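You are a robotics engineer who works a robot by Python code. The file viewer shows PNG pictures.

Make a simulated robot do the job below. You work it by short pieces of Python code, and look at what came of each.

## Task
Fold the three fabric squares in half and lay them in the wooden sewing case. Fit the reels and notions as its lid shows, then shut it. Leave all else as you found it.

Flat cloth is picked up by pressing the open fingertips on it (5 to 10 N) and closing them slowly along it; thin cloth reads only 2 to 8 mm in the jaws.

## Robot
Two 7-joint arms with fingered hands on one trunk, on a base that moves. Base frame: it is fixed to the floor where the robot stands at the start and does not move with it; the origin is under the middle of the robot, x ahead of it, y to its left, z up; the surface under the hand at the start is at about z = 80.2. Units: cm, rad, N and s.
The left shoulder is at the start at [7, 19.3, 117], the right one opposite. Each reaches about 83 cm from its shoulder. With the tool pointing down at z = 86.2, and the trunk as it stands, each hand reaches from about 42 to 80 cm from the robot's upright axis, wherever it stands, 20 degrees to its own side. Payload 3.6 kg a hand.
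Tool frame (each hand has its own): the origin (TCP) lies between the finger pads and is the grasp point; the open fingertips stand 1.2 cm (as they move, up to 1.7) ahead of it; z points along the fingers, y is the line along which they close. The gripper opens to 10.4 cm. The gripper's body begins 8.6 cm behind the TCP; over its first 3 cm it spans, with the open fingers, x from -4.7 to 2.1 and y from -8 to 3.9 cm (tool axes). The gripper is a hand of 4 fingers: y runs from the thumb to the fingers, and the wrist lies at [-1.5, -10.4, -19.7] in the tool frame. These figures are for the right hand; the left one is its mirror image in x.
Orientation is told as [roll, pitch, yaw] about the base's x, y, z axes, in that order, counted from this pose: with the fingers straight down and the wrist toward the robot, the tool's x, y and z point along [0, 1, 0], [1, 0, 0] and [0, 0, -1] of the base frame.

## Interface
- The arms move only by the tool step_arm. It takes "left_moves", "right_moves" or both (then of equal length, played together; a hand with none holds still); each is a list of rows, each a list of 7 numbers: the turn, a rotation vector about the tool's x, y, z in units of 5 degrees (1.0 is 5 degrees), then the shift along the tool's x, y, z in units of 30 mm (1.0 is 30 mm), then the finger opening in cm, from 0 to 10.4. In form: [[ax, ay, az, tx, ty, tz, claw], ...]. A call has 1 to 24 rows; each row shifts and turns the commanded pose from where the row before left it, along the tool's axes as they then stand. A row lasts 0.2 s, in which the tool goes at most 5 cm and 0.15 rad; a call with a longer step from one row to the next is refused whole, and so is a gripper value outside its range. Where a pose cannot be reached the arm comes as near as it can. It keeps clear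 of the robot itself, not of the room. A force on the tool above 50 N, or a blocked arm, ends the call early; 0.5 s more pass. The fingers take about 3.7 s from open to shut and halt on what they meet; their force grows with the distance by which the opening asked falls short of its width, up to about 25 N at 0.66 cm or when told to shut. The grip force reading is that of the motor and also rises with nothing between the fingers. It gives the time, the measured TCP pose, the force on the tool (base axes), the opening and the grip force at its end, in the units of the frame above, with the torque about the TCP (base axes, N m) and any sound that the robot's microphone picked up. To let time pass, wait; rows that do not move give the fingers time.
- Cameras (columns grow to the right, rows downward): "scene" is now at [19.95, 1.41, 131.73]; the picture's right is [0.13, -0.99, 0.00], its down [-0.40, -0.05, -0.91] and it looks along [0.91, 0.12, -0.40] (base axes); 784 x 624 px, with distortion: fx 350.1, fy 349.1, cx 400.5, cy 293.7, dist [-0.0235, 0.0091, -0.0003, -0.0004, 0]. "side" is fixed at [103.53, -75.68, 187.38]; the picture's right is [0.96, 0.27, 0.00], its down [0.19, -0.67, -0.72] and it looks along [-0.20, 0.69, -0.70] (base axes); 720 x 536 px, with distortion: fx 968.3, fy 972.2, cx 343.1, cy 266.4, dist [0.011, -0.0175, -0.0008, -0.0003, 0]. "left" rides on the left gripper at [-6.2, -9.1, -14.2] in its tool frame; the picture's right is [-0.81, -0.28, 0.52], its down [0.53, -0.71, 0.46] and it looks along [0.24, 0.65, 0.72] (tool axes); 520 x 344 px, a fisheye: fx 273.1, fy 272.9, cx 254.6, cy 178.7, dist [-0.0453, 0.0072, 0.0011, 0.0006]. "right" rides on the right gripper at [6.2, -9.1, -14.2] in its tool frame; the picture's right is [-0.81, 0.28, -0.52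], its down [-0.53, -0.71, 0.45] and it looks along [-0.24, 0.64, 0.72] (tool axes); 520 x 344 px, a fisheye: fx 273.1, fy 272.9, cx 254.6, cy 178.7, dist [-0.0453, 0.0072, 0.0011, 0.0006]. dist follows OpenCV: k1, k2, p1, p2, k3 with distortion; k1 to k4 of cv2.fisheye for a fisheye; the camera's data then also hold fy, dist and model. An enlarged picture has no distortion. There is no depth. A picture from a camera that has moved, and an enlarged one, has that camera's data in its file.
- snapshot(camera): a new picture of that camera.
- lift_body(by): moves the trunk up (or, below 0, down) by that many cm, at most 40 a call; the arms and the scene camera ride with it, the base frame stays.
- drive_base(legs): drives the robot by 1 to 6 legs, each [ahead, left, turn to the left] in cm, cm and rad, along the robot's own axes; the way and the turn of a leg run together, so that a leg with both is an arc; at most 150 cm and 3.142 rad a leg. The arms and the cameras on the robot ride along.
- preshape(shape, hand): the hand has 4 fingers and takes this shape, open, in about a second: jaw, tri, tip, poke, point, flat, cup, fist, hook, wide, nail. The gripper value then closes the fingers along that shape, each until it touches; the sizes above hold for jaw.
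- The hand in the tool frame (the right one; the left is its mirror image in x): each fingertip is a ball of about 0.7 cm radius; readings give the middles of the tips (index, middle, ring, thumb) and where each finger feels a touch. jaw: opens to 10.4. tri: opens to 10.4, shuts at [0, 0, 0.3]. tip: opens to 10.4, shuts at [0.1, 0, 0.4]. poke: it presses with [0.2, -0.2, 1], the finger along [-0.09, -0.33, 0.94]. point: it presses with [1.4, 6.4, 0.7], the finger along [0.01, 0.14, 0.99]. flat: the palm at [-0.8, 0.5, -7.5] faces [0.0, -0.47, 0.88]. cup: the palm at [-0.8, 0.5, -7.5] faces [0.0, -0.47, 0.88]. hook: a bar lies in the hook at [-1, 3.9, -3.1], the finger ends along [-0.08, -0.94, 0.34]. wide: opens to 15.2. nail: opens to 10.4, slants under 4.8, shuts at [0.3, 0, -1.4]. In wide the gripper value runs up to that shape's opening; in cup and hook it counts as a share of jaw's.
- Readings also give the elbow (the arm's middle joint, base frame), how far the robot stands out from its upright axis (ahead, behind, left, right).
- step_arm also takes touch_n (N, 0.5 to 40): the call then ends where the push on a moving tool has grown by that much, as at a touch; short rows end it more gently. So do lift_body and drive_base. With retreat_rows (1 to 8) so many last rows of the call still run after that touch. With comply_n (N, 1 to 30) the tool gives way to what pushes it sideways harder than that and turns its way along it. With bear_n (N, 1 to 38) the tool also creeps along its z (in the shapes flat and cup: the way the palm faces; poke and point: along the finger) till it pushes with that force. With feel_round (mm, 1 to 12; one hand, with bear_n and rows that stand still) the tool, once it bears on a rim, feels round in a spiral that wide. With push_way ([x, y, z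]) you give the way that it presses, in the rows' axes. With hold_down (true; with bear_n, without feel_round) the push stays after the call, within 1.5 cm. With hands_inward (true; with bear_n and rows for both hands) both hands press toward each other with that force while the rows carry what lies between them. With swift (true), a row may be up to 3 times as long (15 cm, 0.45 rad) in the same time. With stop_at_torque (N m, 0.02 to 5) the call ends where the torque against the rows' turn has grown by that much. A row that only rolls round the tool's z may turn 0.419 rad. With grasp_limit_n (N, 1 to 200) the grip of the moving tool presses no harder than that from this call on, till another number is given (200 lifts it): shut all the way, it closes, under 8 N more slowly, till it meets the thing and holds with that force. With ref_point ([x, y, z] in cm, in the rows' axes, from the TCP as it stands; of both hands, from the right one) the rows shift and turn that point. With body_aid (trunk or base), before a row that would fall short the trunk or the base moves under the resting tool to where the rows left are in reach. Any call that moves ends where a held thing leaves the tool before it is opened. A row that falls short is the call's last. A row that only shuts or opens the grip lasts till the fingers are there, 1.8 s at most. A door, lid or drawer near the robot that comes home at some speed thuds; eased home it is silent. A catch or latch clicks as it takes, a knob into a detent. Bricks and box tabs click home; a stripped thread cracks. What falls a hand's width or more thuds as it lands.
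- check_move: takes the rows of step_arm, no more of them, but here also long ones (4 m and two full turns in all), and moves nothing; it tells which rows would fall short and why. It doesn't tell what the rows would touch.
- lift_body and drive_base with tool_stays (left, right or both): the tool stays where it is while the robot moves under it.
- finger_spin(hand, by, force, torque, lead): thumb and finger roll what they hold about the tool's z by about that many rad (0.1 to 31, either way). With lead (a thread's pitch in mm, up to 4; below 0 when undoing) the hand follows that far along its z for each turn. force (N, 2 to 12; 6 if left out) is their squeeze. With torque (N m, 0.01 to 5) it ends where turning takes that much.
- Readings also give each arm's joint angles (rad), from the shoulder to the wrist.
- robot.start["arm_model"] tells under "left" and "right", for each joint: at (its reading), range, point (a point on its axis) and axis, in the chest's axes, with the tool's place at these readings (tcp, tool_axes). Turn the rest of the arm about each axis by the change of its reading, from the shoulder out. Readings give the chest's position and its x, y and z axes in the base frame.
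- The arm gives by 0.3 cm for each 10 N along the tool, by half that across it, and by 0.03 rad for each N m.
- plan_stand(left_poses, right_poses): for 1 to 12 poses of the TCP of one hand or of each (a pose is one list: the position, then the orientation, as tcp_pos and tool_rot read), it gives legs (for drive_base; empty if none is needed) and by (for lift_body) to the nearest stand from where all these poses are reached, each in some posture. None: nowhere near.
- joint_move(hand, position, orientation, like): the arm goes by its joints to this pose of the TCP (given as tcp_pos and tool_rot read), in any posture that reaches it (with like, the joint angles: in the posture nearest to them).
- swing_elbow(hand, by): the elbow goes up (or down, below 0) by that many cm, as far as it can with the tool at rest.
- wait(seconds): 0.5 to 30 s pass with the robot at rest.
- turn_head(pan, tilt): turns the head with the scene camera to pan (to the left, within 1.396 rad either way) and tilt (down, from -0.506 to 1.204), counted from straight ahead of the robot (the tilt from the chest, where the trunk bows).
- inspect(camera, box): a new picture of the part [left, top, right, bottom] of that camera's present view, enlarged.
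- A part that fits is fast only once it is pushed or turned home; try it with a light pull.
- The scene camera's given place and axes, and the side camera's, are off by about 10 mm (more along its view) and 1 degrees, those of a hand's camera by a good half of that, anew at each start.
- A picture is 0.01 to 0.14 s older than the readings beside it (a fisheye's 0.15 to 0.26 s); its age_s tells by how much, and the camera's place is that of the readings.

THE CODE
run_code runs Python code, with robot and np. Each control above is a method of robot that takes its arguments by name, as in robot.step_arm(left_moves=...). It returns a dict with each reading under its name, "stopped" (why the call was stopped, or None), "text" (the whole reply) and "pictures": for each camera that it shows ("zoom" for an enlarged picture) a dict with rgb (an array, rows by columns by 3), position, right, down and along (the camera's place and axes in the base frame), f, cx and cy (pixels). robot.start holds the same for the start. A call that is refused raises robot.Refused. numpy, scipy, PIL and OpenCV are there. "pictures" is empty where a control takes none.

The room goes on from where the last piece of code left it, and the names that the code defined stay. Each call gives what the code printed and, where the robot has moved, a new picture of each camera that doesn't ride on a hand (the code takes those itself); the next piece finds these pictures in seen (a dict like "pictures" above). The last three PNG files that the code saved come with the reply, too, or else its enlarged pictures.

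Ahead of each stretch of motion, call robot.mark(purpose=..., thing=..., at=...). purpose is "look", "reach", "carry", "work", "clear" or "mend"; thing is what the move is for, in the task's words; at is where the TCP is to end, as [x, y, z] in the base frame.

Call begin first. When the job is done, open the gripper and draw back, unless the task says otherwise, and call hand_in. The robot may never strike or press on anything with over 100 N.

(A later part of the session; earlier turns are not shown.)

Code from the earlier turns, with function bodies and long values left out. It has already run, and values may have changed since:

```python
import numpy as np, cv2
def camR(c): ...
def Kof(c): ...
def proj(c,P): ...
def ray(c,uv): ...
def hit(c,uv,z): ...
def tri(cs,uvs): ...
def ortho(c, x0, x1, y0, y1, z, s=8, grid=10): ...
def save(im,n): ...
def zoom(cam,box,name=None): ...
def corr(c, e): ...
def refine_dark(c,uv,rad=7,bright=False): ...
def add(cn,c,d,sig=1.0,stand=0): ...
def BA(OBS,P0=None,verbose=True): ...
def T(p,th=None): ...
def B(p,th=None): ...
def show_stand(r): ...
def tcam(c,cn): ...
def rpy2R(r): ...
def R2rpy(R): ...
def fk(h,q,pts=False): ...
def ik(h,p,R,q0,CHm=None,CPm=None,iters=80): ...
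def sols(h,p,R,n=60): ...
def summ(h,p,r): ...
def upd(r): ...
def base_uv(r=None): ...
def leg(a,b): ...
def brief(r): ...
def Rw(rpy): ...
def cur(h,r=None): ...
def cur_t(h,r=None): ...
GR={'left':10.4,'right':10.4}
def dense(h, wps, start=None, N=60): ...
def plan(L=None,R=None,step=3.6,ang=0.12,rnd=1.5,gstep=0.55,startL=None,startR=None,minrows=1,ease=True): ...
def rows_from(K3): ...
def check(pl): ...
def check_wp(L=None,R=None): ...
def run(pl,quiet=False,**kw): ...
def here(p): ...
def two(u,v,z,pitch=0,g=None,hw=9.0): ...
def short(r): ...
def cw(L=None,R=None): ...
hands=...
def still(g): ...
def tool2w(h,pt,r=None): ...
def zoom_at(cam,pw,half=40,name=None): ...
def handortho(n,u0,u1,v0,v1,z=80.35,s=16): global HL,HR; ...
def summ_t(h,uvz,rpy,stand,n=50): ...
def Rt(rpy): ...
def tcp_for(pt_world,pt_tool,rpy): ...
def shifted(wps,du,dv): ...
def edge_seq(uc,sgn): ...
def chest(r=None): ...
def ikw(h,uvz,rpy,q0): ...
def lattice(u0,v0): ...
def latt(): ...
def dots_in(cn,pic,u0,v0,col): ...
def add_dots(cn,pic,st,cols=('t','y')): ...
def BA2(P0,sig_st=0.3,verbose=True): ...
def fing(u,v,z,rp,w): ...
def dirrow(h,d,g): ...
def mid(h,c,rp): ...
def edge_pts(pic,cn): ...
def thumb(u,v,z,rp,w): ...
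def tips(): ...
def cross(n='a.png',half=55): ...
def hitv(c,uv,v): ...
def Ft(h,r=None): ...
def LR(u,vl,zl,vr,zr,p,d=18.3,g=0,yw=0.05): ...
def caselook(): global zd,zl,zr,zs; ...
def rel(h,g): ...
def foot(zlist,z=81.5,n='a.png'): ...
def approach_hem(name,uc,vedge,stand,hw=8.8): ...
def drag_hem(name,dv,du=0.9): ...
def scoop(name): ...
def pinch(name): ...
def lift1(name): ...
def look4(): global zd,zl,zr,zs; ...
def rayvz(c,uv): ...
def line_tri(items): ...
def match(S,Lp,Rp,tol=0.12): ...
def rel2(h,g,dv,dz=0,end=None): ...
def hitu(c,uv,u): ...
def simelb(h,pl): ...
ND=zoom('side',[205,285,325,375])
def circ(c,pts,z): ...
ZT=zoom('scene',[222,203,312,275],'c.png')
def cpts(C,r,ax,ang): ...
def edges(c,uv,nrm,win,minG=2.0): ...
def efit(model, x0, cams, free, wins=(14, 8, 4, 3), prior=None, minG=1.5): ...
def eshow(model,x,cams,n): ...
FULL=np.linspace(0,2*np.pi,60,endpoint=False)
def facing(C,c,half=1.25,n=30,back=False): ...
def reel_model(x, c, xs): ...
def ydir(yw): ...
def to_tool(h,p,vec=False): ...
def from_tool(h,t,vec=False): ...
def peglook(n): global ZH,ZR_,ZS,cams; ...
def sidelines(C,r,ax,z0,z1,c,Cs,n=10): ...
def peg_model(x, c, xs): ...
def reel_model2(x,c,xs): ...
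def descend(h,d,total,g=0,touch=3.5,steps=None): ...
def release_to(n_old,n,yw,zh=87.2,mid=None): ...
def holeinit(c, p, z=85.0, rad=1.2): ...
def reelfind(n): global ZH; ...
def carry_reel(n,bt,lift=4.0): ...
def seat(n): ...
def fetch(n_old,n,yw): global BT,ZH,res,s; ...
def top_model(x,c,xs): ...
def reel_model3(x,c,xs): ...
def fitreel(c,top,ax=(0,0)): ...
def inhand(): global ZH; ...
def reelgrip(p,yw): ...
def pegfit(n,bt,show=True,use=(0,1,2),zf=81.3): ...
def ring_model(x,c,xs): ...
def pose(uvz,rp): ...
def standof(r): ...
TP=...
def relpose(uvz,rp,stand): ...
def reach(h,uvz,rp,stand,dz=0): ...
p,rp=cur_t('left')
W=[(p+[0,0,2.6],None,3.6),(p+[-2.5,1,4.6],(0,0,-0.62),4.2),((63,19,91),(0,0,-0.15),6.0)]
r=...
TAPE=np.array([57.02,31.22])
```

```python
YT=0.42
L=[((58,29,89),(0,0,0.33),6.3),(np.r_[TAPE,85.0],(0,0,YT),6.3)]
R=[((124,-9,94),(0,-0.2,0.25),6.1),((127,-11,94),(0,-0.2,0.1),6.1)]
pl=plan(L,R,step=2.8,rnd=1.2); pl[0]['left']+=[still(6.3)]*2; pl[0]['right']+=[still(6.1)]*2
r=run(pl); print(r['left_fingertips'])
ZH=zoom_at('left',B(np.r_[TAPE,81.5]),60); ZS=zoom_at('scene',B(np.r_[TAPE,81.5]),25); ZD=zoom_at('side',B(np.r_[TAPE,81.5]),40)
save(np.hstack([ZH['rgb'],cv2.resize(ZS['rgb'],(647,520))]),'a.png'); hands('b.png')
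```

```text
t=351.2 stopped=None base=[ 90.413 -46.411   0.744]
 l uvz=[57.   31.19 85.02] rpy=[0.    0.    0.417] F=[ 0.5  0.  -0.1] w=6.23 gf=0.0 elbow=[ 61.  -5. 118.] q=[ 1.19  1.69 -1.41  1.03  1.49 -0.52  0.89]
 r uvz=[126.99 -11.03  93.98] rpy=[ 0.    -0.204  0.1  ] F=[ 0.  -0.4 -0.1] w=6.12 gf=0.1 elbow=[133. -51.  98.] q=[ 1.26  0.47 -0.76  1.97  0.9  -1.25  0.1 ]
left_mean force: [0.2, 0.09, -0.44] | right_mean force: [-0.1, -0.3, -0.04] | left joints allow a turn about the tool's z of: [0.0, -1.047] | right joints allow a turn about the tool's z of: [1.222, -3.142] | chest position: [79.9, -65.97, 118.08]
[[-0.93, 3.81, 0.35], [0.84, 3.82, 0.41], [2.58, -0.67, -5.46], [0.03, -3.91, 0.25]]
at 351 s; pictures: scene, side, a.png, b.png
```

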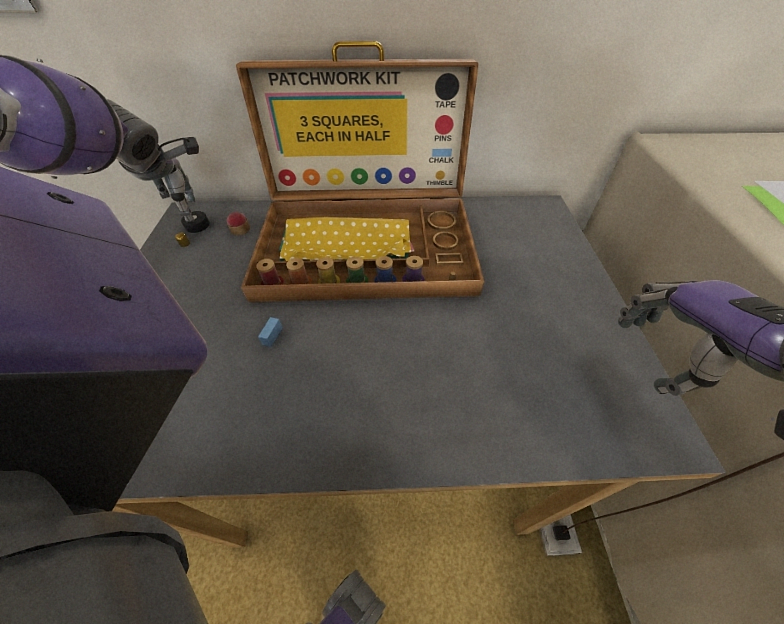

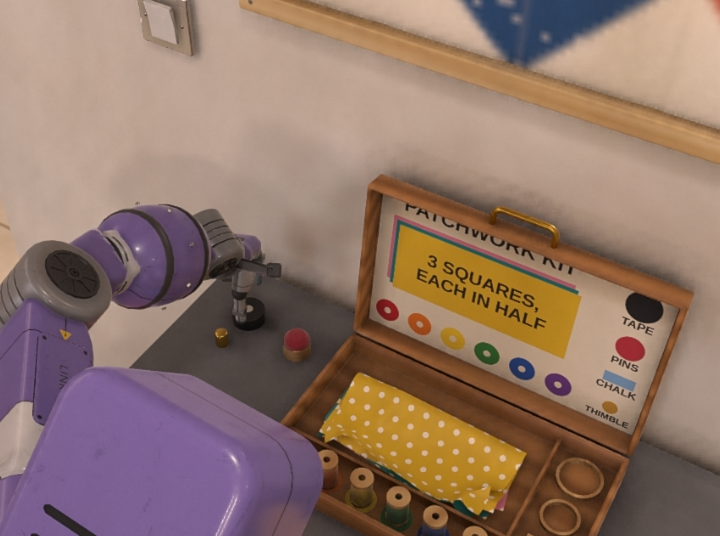

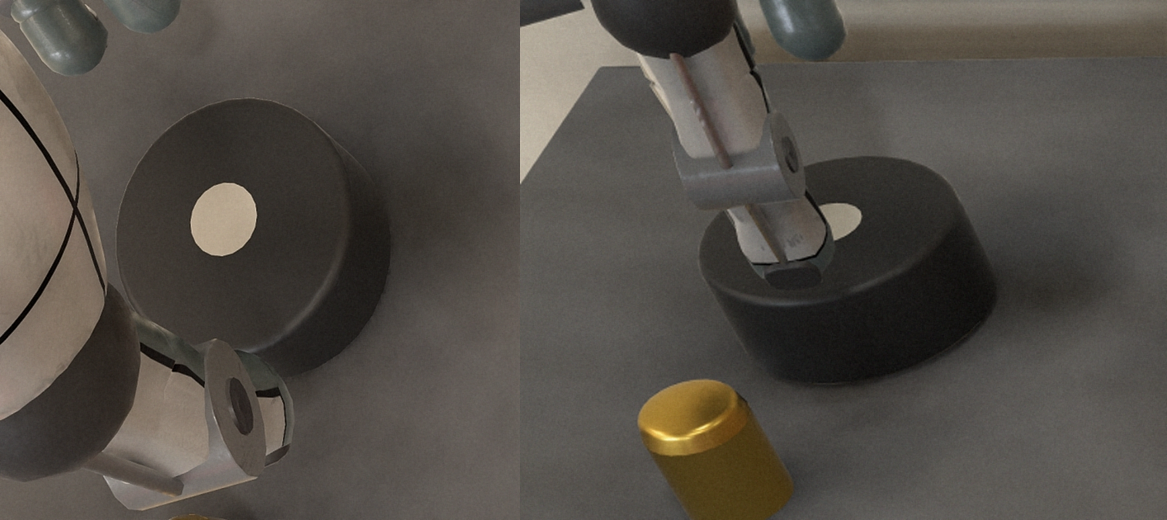

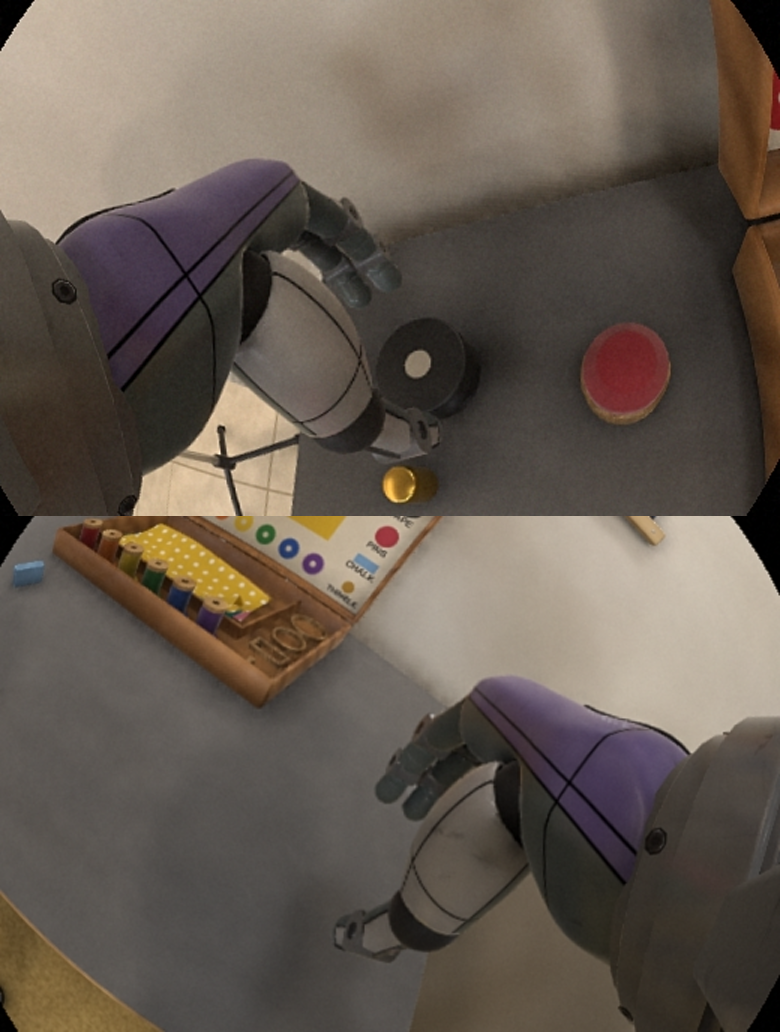

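```python
def tape_model(x,c,xs):
    # top centre, tilt(2), H, R, r_button, h_button
    ax=np.array([x[3],x[4],1.]); ax/=np.linalg.norm(ax); Ct=x[:3]
    return [cpts(Ct-ax*0.04,x[6]-0.04,ax,facing(xs[:3],c,1.5,40,True)),cpts(Ct+ax*x[8],x[7],ax,FULL[::2]),cpts(Ct-ax*(x[5]-0.04),x[6]-0.04,ax,facing(xs[:3],c,1.3,36))]
cams=[tcam(ZH,'left'),tcam(ZS,'scene'),tcam(ND,'side'),tcam(ZT,'scene')]
for c in cams:
    p0=hit(c,[(224,219)],82.55)[0][:2] if c is cams[0] else TAPE
    x,q=efit(tape_model,[*p0,82.5,0,0,2.05,2.47,0.7,0.05],[c],[0,1,5,6,7,8],wins=(14,8,4,3),minG=0.7); print(np.round(x,3),q)
    if c is cams[0]: xt=x
ZP=zoom_at('left',B([66.6,29.7,81.5]),45); ZPS=zoom_at('scene',B([66.6,29.7,82]),20); ZI=zoom('left',[235,284,315,344]); ZIS=zoom_at('scene',B([56.45,25.2,81.3]),15)
save(np.vstack([np.hstack([ZP['rgb'],cv2.resize(ZPS['rgb'],(647,520))]),np.hstack([ZI['rgb'],cv2.resize(ZIS['rgb'],(647,520))])]),'b.png')
eshow(tape_model,xt,cams[:2],'a.png')
```

```text
[57.098 31.189 82.5    0.     0.     2.201  2.481  0.694  0.089] (0.94, 106)
[56.983 31.25  82.5    0.     0.     2.176  2.47   0.696  0.046] (0.87, 106)
[56.895 31.203 82.5    0.     0.     2.118  2.504  0.699  0.099] (1.0, 106)
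[56.999 31.234 82.5    0.     0.     2.168  2.49   0.696  0.058] (0.9, 106)
at 351 s; pictures: b.png, a.png
```

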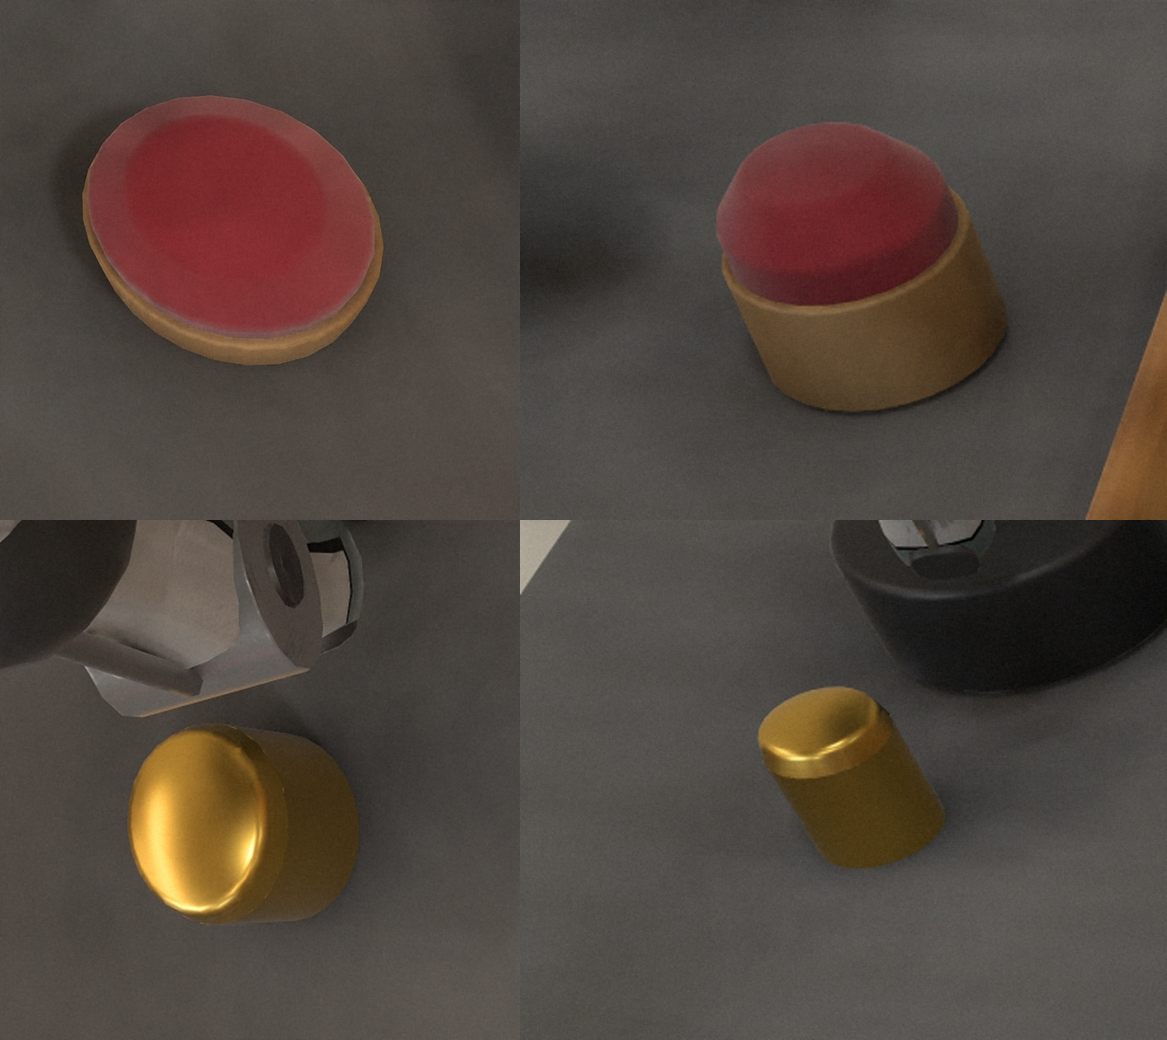

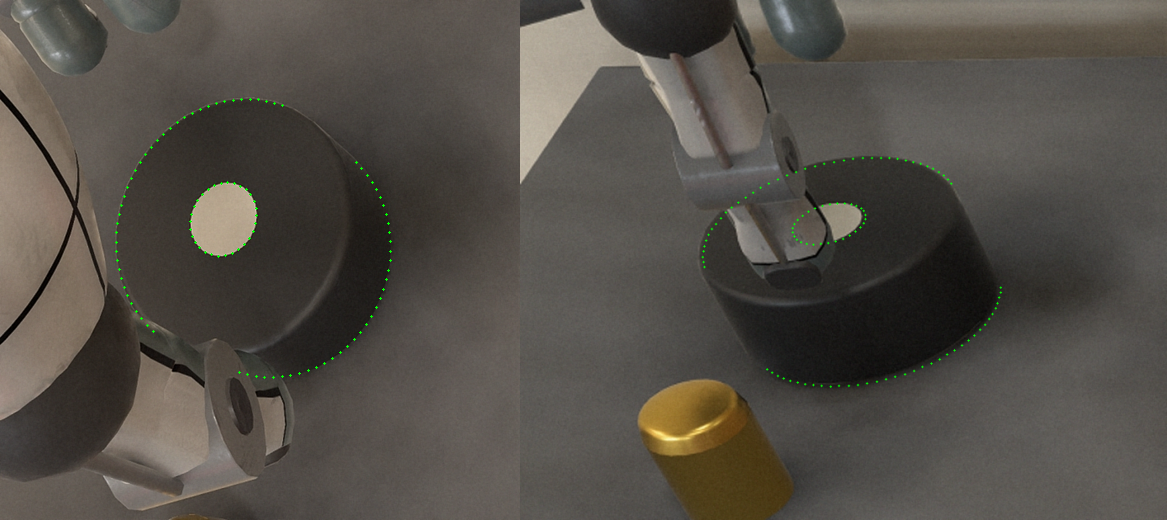

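```python
def base_model(x,c,xs): return [cpts(x[:3],x[3],[0,0,1],facing(xs[:3],c,1.35,36))]
def pin_model(x,c,xs):
    # bottom centre, tilt(2), R, cup height, r cushion
    ax=np.array([x[3],x[4],1.]); ax/=np.linalg.norm(ax); Cb=x[:3]
    return [cpts(Cb+ax*0.04,x[5]-0.04,ax,facing(xs[:3],c,1.35,40)),cpts(Cb+ax*x[6],x[7],ax,facing(xs[:3],c,1.25,36))]
for c in(tcam(ZPS,'scene'),tcam(ZT,'scene')):
    x,q=efit(pin_model,[66.62,29.68,80.42,0,0,2.02,2.15,1.88],[c],[0,1,5,6,7],wins=(10,6,3),minG=0.7); print('pin',np.round(x,3),q)
c=tcam(ZP,'left'); print('pin left',circ(c,[(83,205),(100,265),(150,325),(255,365),(340,335),(383,245)],82.0), circ(c,[(88,190),(200,96),(300,120),(375,235),(330,305),(250,333),(150,300)],83.1))
for c in(tcam(ZI,'left'),tcam(ZIS,'scene')):
    x,q=efit(base_model,[56.5,25.2,80.42,0.97],[c],[0,1,3],wins=(16,8,4,3),minG=0.7); print('thimble',np.round(x,3),q)
p=np.array([57.12,31.16])+0.08*ydir(YT)
r=run(plan([(np.r_[p,82.18],(0,0,YT),5.9)],None,step=1.2,rnd=0),quiet=True)
r=upd(robot.step_arm(left_moves=[still(0),still(0),still(0)],grasp_limit_n=8)); GR['left']=0; brief(r); print(r['left_fingertips'])
TPAR=[2.17,2.49,0.696,0.06]
ZH=zoom_at('left',tool2w('left',[0,0,0.7]),60); ZS=zoom_at('scene',B(np.r_[TAPE,81.5]),25); cams=[tcam(ZH,'left'),tcam(ZS,'scene')]
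x,q=efit(tape_model,[57.12,31.16,82.6,0,0,*TPAR],cams[:1],[0,1],wins=(14,8,4),minG=0.7); x,q=efit(tape_model,x,cams[:1],[0,1,3,4],wins=(5,3),minG=0.7); print(np.round(x,3),q)
ax=np.array([x[3],x[4],1]); TT=to_tool('left',x[:3]); BT=to_tool('left',x[:3]-ax*TPAR[0]); print(np.round(TT,2),np.round(BT,2)); eshow(tape_model,x,cams,'a.png')
```

```text
pin [66.665 29.622 80.42   0.     0.     2.034  2.144  1.844] (1.0, 76)
pin [66.659 29.631 80.42   0.     0.     2.045  2.127  1.842] (0.99, 76)
pin left (array([66.73, 29.52]), np.float64(4.03), np.float64(0.05)) (array([66.73, 29.63]), np.float64(3.67), np.float64(0.05))
thimble [56.576 25.282 80.42   0.971] (1.0, 36)
thimble [56.518 25.215 80.42   0.973] (1.0, 36)
t=354.4 stopped=None base=[ 90.413 -46.411   0.744]
 l uvz=[57.12 31.26 82.16] rpy=[0.    0.    0.426] F=[ 0.3 -0.1 -0.2] w=4.15 gf=8.3 elbow=[ 62.  -4. 116.] q=[ 1.16  1.62 -1.44  0.97  1.5  -0.47  0.92]
 r uvz=[126.97 -11.    93.98] rpy=[-0.    -0.202  0.1  ] F=[ 0.  -0.4 -0.1] w=6.12 gf=0.0 elbow=[133. -51.  98.] q=[ 1.26  0.47 -0.76  1.97  0.9  -1.25  0.1 ]
left_mean force: [0.26, -0.16, -0.22] | left_touch: [[-0.8, 2.09, 0.29], [0.61, 2.3, 0.42], -, [0.03, -2.56, 0.3]] | right_mean force: [-0.03, -0.34, -0.07] | left joints allow a turn about the tool's z of: [0.0, -0.873] | chest position: [79.9, -65.96, 118.08]
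[[-0.9, 2.72, 0.34], [0.94, 2.7, 0.47], [2.52, -0.7, -6.35], [-0.04, -2.89, 0.3]]
[57.234 31.086 82.6   -0.012  0.015  2.17   2.49   0.696  0.06 ] (0.81, 104)
[-0.04 -0.21 -0.44] [-0.05 -0.25  1.73]
at 354 s; pictures: scene, side, a.png
```

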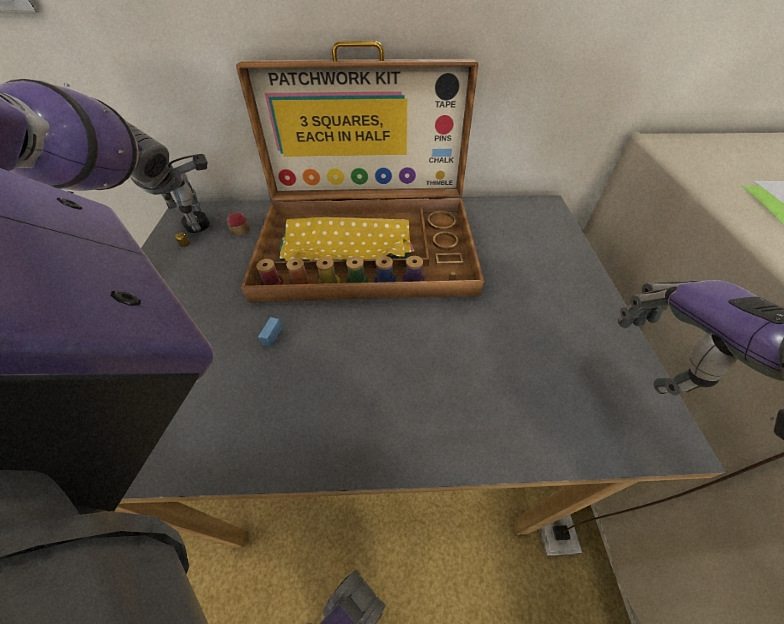

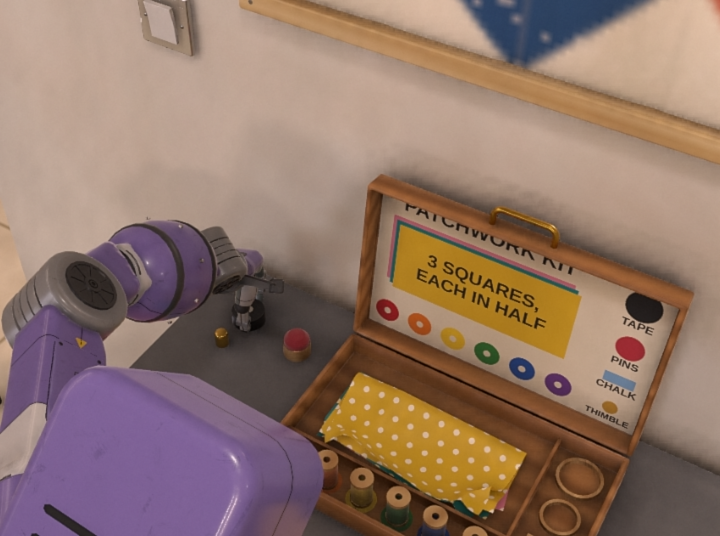

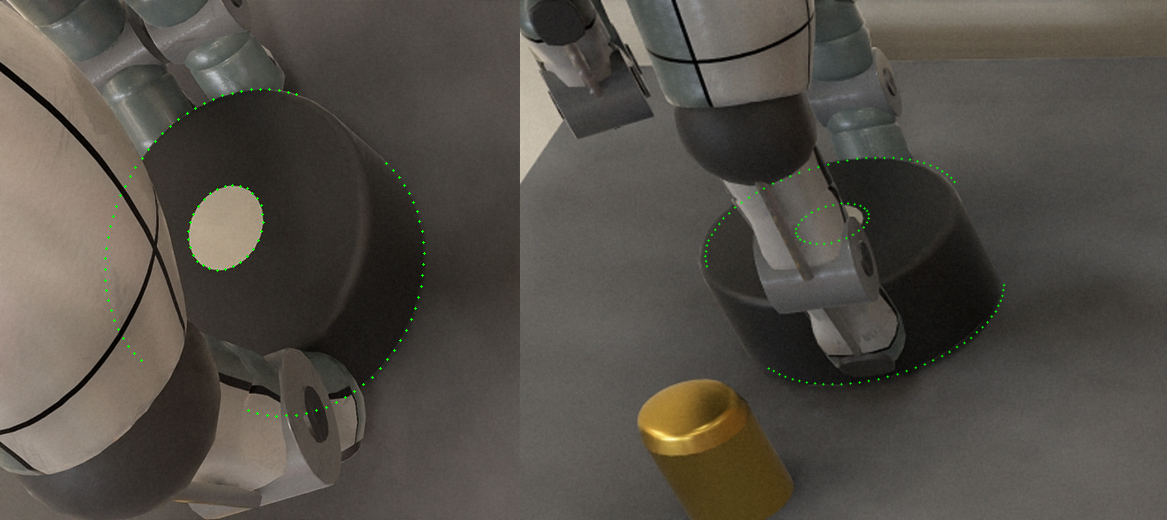

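```python
RT=np.array([109.58,29.8]); YR=-0.9
tgt=tcp_for(np.r_[RT,84.5],BT*[1,0.6,1],(0,0,YR)); p,rp=cur_t('left')
robot.mark(purpose='carry',thing='tape',at=list(B(tgt-[0,0,3.2])))
W=[(p+[0,0,3.5],None,0),((59,29,89),(0,0,0.33),0),((70,24,91),(0,0,0),0),((92,24,91),(0,0,-0.55),0),((107.5,28.2,89),(0,0,YR),0),(tgt+[0,0,1.0],(0,0,YR),0),(tgt,(0,0,YR),0)]
pl=plan(W,None,step=3.4,rnd=0.8); pl[0]['left']+=[still(0)]*2; print(len(pl[0]['left']))
c=robot.check_move(left_moves=pl[0]['left'][:24]); short(c)
def look3(q,hl=65,hs=28,hd=55,hr=25):
    global ZH,ZS,ZD,ZR_,cams
    q=B(q); ZH=zoom_at('left',q,hl); ZS=zoom_at('scene',q,hs); ZD=zoom_at('side',q,hd); ZR_=zoom_at('right',q,hr)
    cams=[tcam(ZH,'left'),tcam(ZS,'scene'),tcam(ZD,'side'),tcam(ZR_,'right')]
    rs=lambda z:cv2.resize(z['rgb'],None,fx=520/z['rgb'].shape[0],fy=520/z['rgb'].shape[0],interpolation=cv2.INTER_AREA)
    a=np.hstack([rs(ZH),rs(ZS)]); b_=np.hstack([rs(ZR_),rs(ZD)]); w=max(a.shape[1],b_.shape[1])
    save(np.vstack([np.pad(x,((0,0),(0,w-x.shape[1]),(0,0))) for x in(a,b_)]),'a.png')
if 'short' not in c['text']:
    r=run(pl); look3(np.r_[RT,84])
```

```text
23
    every row is in reach
t=359.1 stopped=None base=[ 90.413 -46.411   0.744]
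 l uvz=[109.61  29.76  86.28] rpy=[-0.002 -0.007 -0.901] F=[ 0.2 -0.1 -0.7] w=4.15 gf=8.0 elbow=[ 82.   2. 108.] q=[ 1.54  0.88 -0.95  0.94  1.28 -0.89 -0.14]
 r uvz=[126.96 -10.99  93.99] rpy=[-0.    -0.202  0.1  ] F=[ 0.1 -0.1  0. ] w=6.12 gf=0.1 elbow=[133. -51.  98.] q=[ 1.26  0.47 -0.77  1.96  0.9  -1.25  0.1 ]
left_mean force: [0.23, -0.04, -0.77] | left_touch: [[-0.8, 2.25, 0.48], [0.7, 2.25, 0.44], -, [0.04, -2.49, 0.31]] | right_mean force: [0.13, -0.16, -0.01] | left joints allow a turn about the tool's z of: [0.349, -1.571] | chest position: [79.88, -65.96, 118.14]
at 359 s; pictures: scene, side, a.png
```

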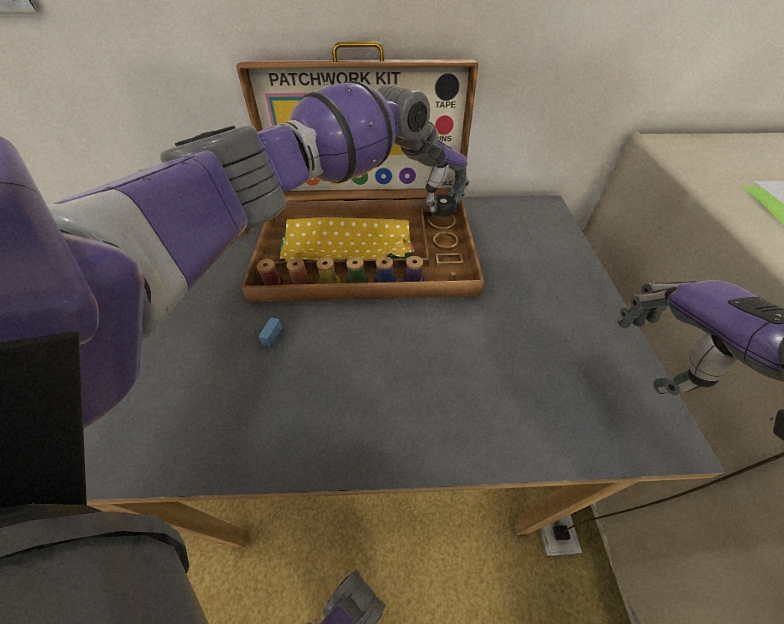

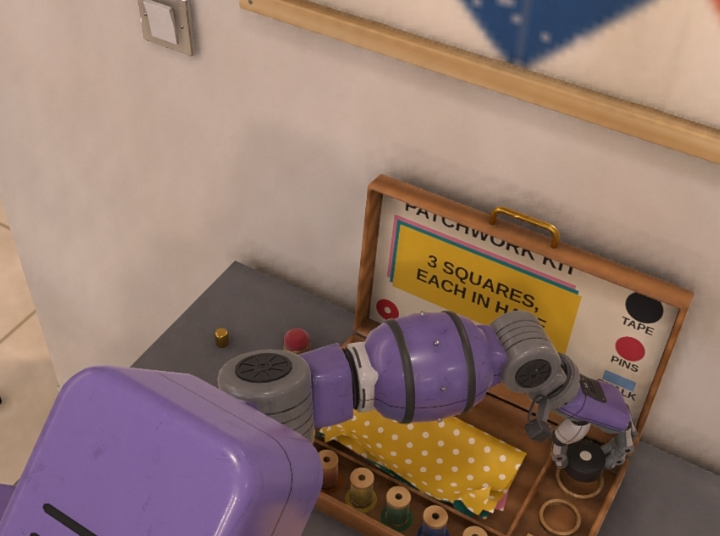

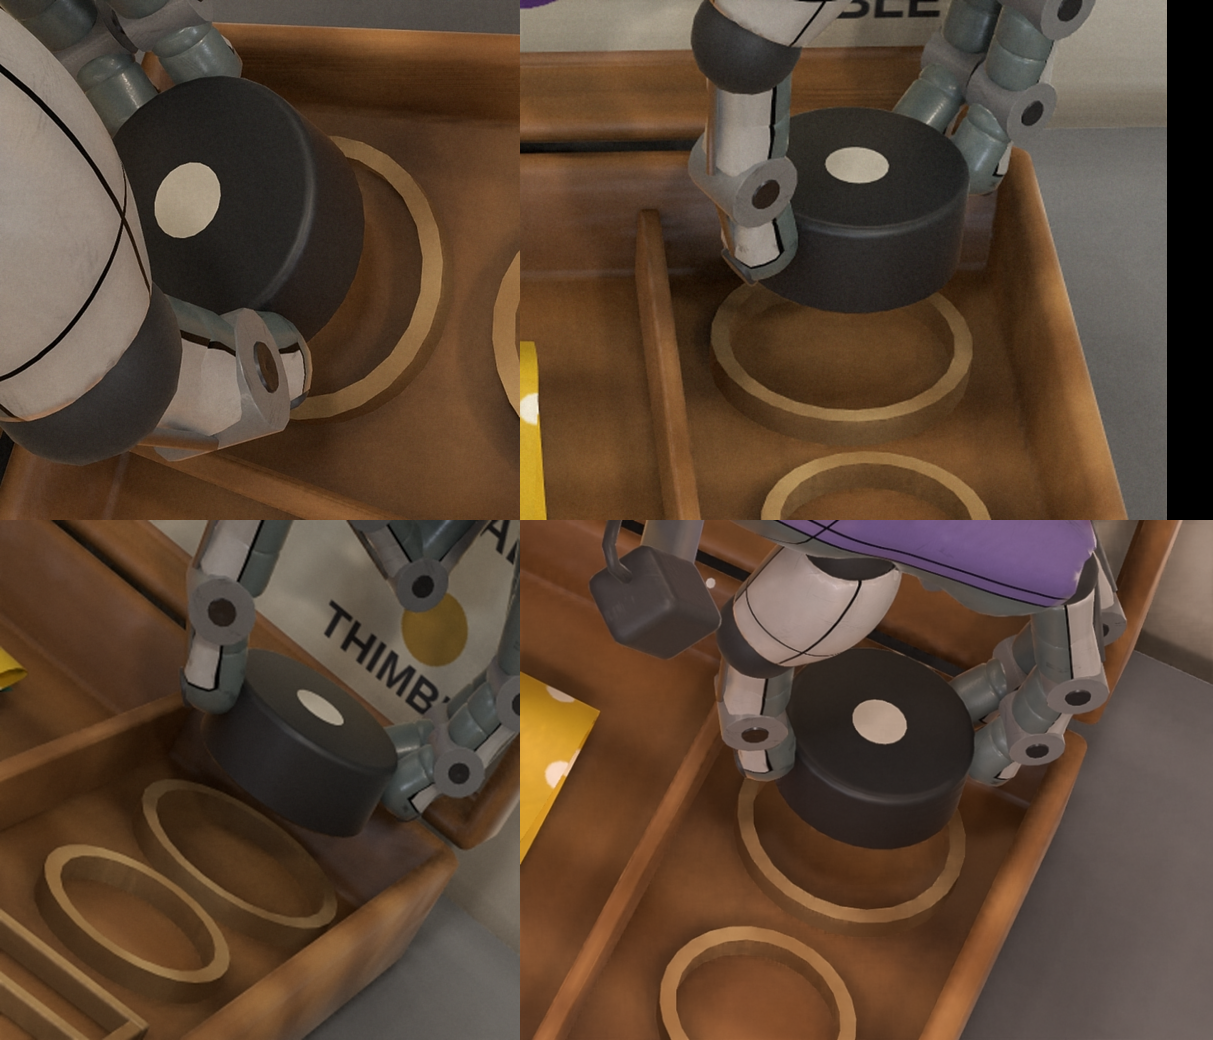

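```python
def overlay(items,n='a.png'):
    ims=[]
    for c,cvs in items:
        im=c['rgb'].copy()
        for cv in cvs:
            for p in proj(c,cv): cv2.circle(im,(int(round(p[0])),int(round(p[1]))),1,(0,255,0),-1)
        ims.append(cv2.resize(im,None,fx=520/im.shape[0],fy=520/im.shape[0],interpolation=cv2.INTER_AREA))
    rows=[np.hstack(ims[i:i+2]) for i in range(0,len(ims),2)]; w=max(a.shape[1] for a in rows)
    save(np.vstack([np.pad(x,((0,0),(0,w-x.shape[1]),(0,0))) for x in rows]),n)
def multistart(model,x0,c,free,span=0.3,wins=(7,4,3),minG=0.8):
    best=None
    for du in(-span,0,span):
        for dv in(-span,0,span):
            x=np.array(x0,float); x[:2]+=(du,dv); x,q=efit(model,x,[c],free,wins=wins,minG=minG)
            if best is None or q[0]*q[1]>best[0]: best=(q[0]*q[1],x,q)
    return best[1],best[2]
def solve_off(ds):
    A=[];b=[]
    for dl,sl,wt in ds: A+=[np.array([1,0,sl[0]])*wt,np.array([0,1,sl[1]])*wt]; b+=list(dl*wt)
    A.append([0,0,0.1]); b.append(0); s=np.linalg.lstsq(np.array(A),np.array(b),rcond=None)[0]; print(' offset',np.round(s,3),'resid',np.round(np.array(A)@s-b,2)); return s
def ring_front(x,c,xs): a=facing(xs[:3],c,1.75,44); return [cpts(x[:3],x[3],[0,0,1],a),cpts(x[:3],x[4],[0,0,1],a)]
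def tapefit():
    Ct=from_tool('left',TT); ds=[]; it=[]
    for i,c in enumerate(cams):
        x,q=multistart(tape_model,[*Ct,0,0,*TPAR],c,[0,1]); x,q=efit(tape_model,x,[c],[0,1,3,4],wins=(5,3),minG=0.7)
        xr,q2=multistart(ring_front,[*RT,82.0,2.6,3.02],c,[0,1])
        bot=x[:3]-np.array([x[3],x[4],1])*TPAR[0]; d=bot-c['position']; sl=d[:2]/d[2]
        print(i,'tape',np.round(bot,2),'tilt',np.round(x[3:5],3),q,'ring',np.round(xr[:2],2),q2,'delta',np.round(bot[:2]-xr[:2],2),'slope',np.round(sl,2))
        ds.append((bot[:2]-xr[:2],sl,[1,1,1,0.5][i])); it.append((c,tape_model(x,c,x)+ring_front(xr,c,xr)))
    overlay(it); return solve_off(ds)
s=tapefit()
```

```text
0 tape [109.42  29.54  84.55] tilt [-0.     0.018] (0.87, 102) ring [109.47  29.57] (0.87, 87) delta [-0.05 -0.03] slope [-0.19 -0.62]
1 tape [109.48  29.54  84.55] tilt [-0.005  0.027] (0.9, 105) ring [109.6   29.72] (0.99, 88) delta [-0.12 -0.18] slope [-0.26 -1.4 ]
2 tape [109.45  29.62  84.55] tilt [-0.016  0.024] (0.86, 106) ring [109.51  29.72] (0.98, 88) delta [-0.05 -0.1 ] slope [ 0.1  -0.74]
3 tape [109.43  30.15  84.55] tilt [0.    0.008] (0.99, 106) ring [109.44  30.14] (1.0, 88) delta [-0.01  0.01] slope [ 0.57 -2.41]
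 offset [-0.067 -0.059  0.035] resid [-0.02 -0.05  0.04  0.07 -0.01  0.02 -0.02 -0.08  0.  ]
at 359 s; pictures: a.png
```

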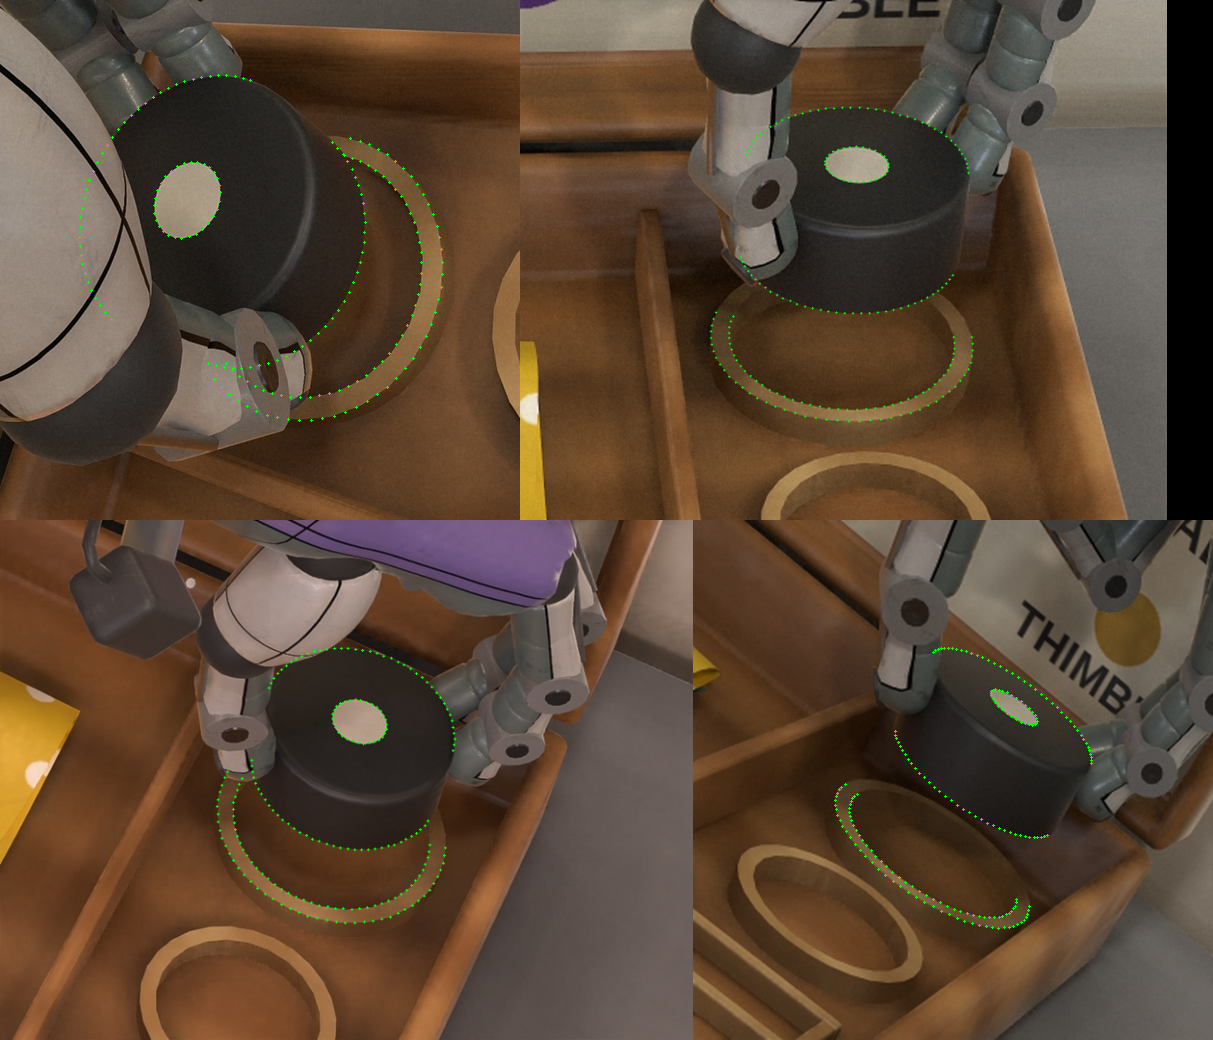

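```python
rows=[dirrow('left',d,0) for d in([0.04,0.04,-0.6],[0.02,0.02,-0.7],[0,0,-0.6],[0,0,-0.35])]+[still(0)]*2
r=upd(robot.step_arm(left_moves=rows,touch_n=3)); brief(r); look3(np.r_[RT,83]); import shutil; shutil.copy('a.png','b.png'); s=tapefit()
```

```text
t=360.8 stopped=stopped in row 5 (left hand): the force on the tool changed by as much as was asked; the commanded pose now lies on the row's line, as far along as the tool got base=[ 90.413 -46.411   0.744]
 l uvz=[109.68  29.9   84.28] rpy=[-0.    -0.009 -0.901] F=[ 0.  -0.5  0.3] w=4.15 gf=8.1 elbow=[ 82.   2. 107.] q=[ 1.51  0.86 -0.94  0.89  1.28 -0.85 -0.17]
 r uvz=[126.97 -11.01  93.97] rpy=[-0.    -0.202  0.1  ] F=[ 0.1 -0.1 -0.1] w=6.12 gf=0.1 elbow=[133. -51.  98.] q=[ 1.26  0.47 -0.77  1.96  0.9  -1.25  0.1 ]
left_touch: [[-0.84, 2.16, 0.35], [0.7, 2.27, 0.45], -, [-0.06, -2.47, 0.29]] | left joints allow a turn about the tool's z of: [0.349, -1.571] | chest position: [79.88, -65.98, 118.13] | stopped in row 5 (left hand): the force on the tool changed by as much as was asked; the commanded pose now lies on the row's line, as far along as the tool got
0 tape [109.48  29.66  82.55] tilt [0.    0.018] (0.77, 105) ring [109.52  29.68] (0.83, 84) delta [-0.04 -0.02] slope [-0.19 -0.62]
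1 tape [109.55  29.66  82.55] tilt [-0.014  0.021] (0.88, 106) ring [109.57  29.75] (0.93, 88) delta [-0.02 -0.09] slope [-0.25 -1.34]
2 tape [109.5   29.79  82.55] tilt [-0.022  0.003] (0.9, 106) ring [109.47  29.78] (0.89, 88) delta [0.03 0.01] slope [ 0.09 -0.72]
3 tape [109.48  30.06  82.55] tilt [-0.01  -0.002] (0.97, 106) ring [109.44  30.14] (1.0, 88) delta [ 0.04 -0.08] slope [ 0.52 -2.21]
 offset [-0.001  0.047  0.083] resid [ 0.03  0.01  0.    0.03 -0.03 -0.02 -0.   -0.03  0.01]
at 361 s; pictures: scene, side, b.png, a.png
```

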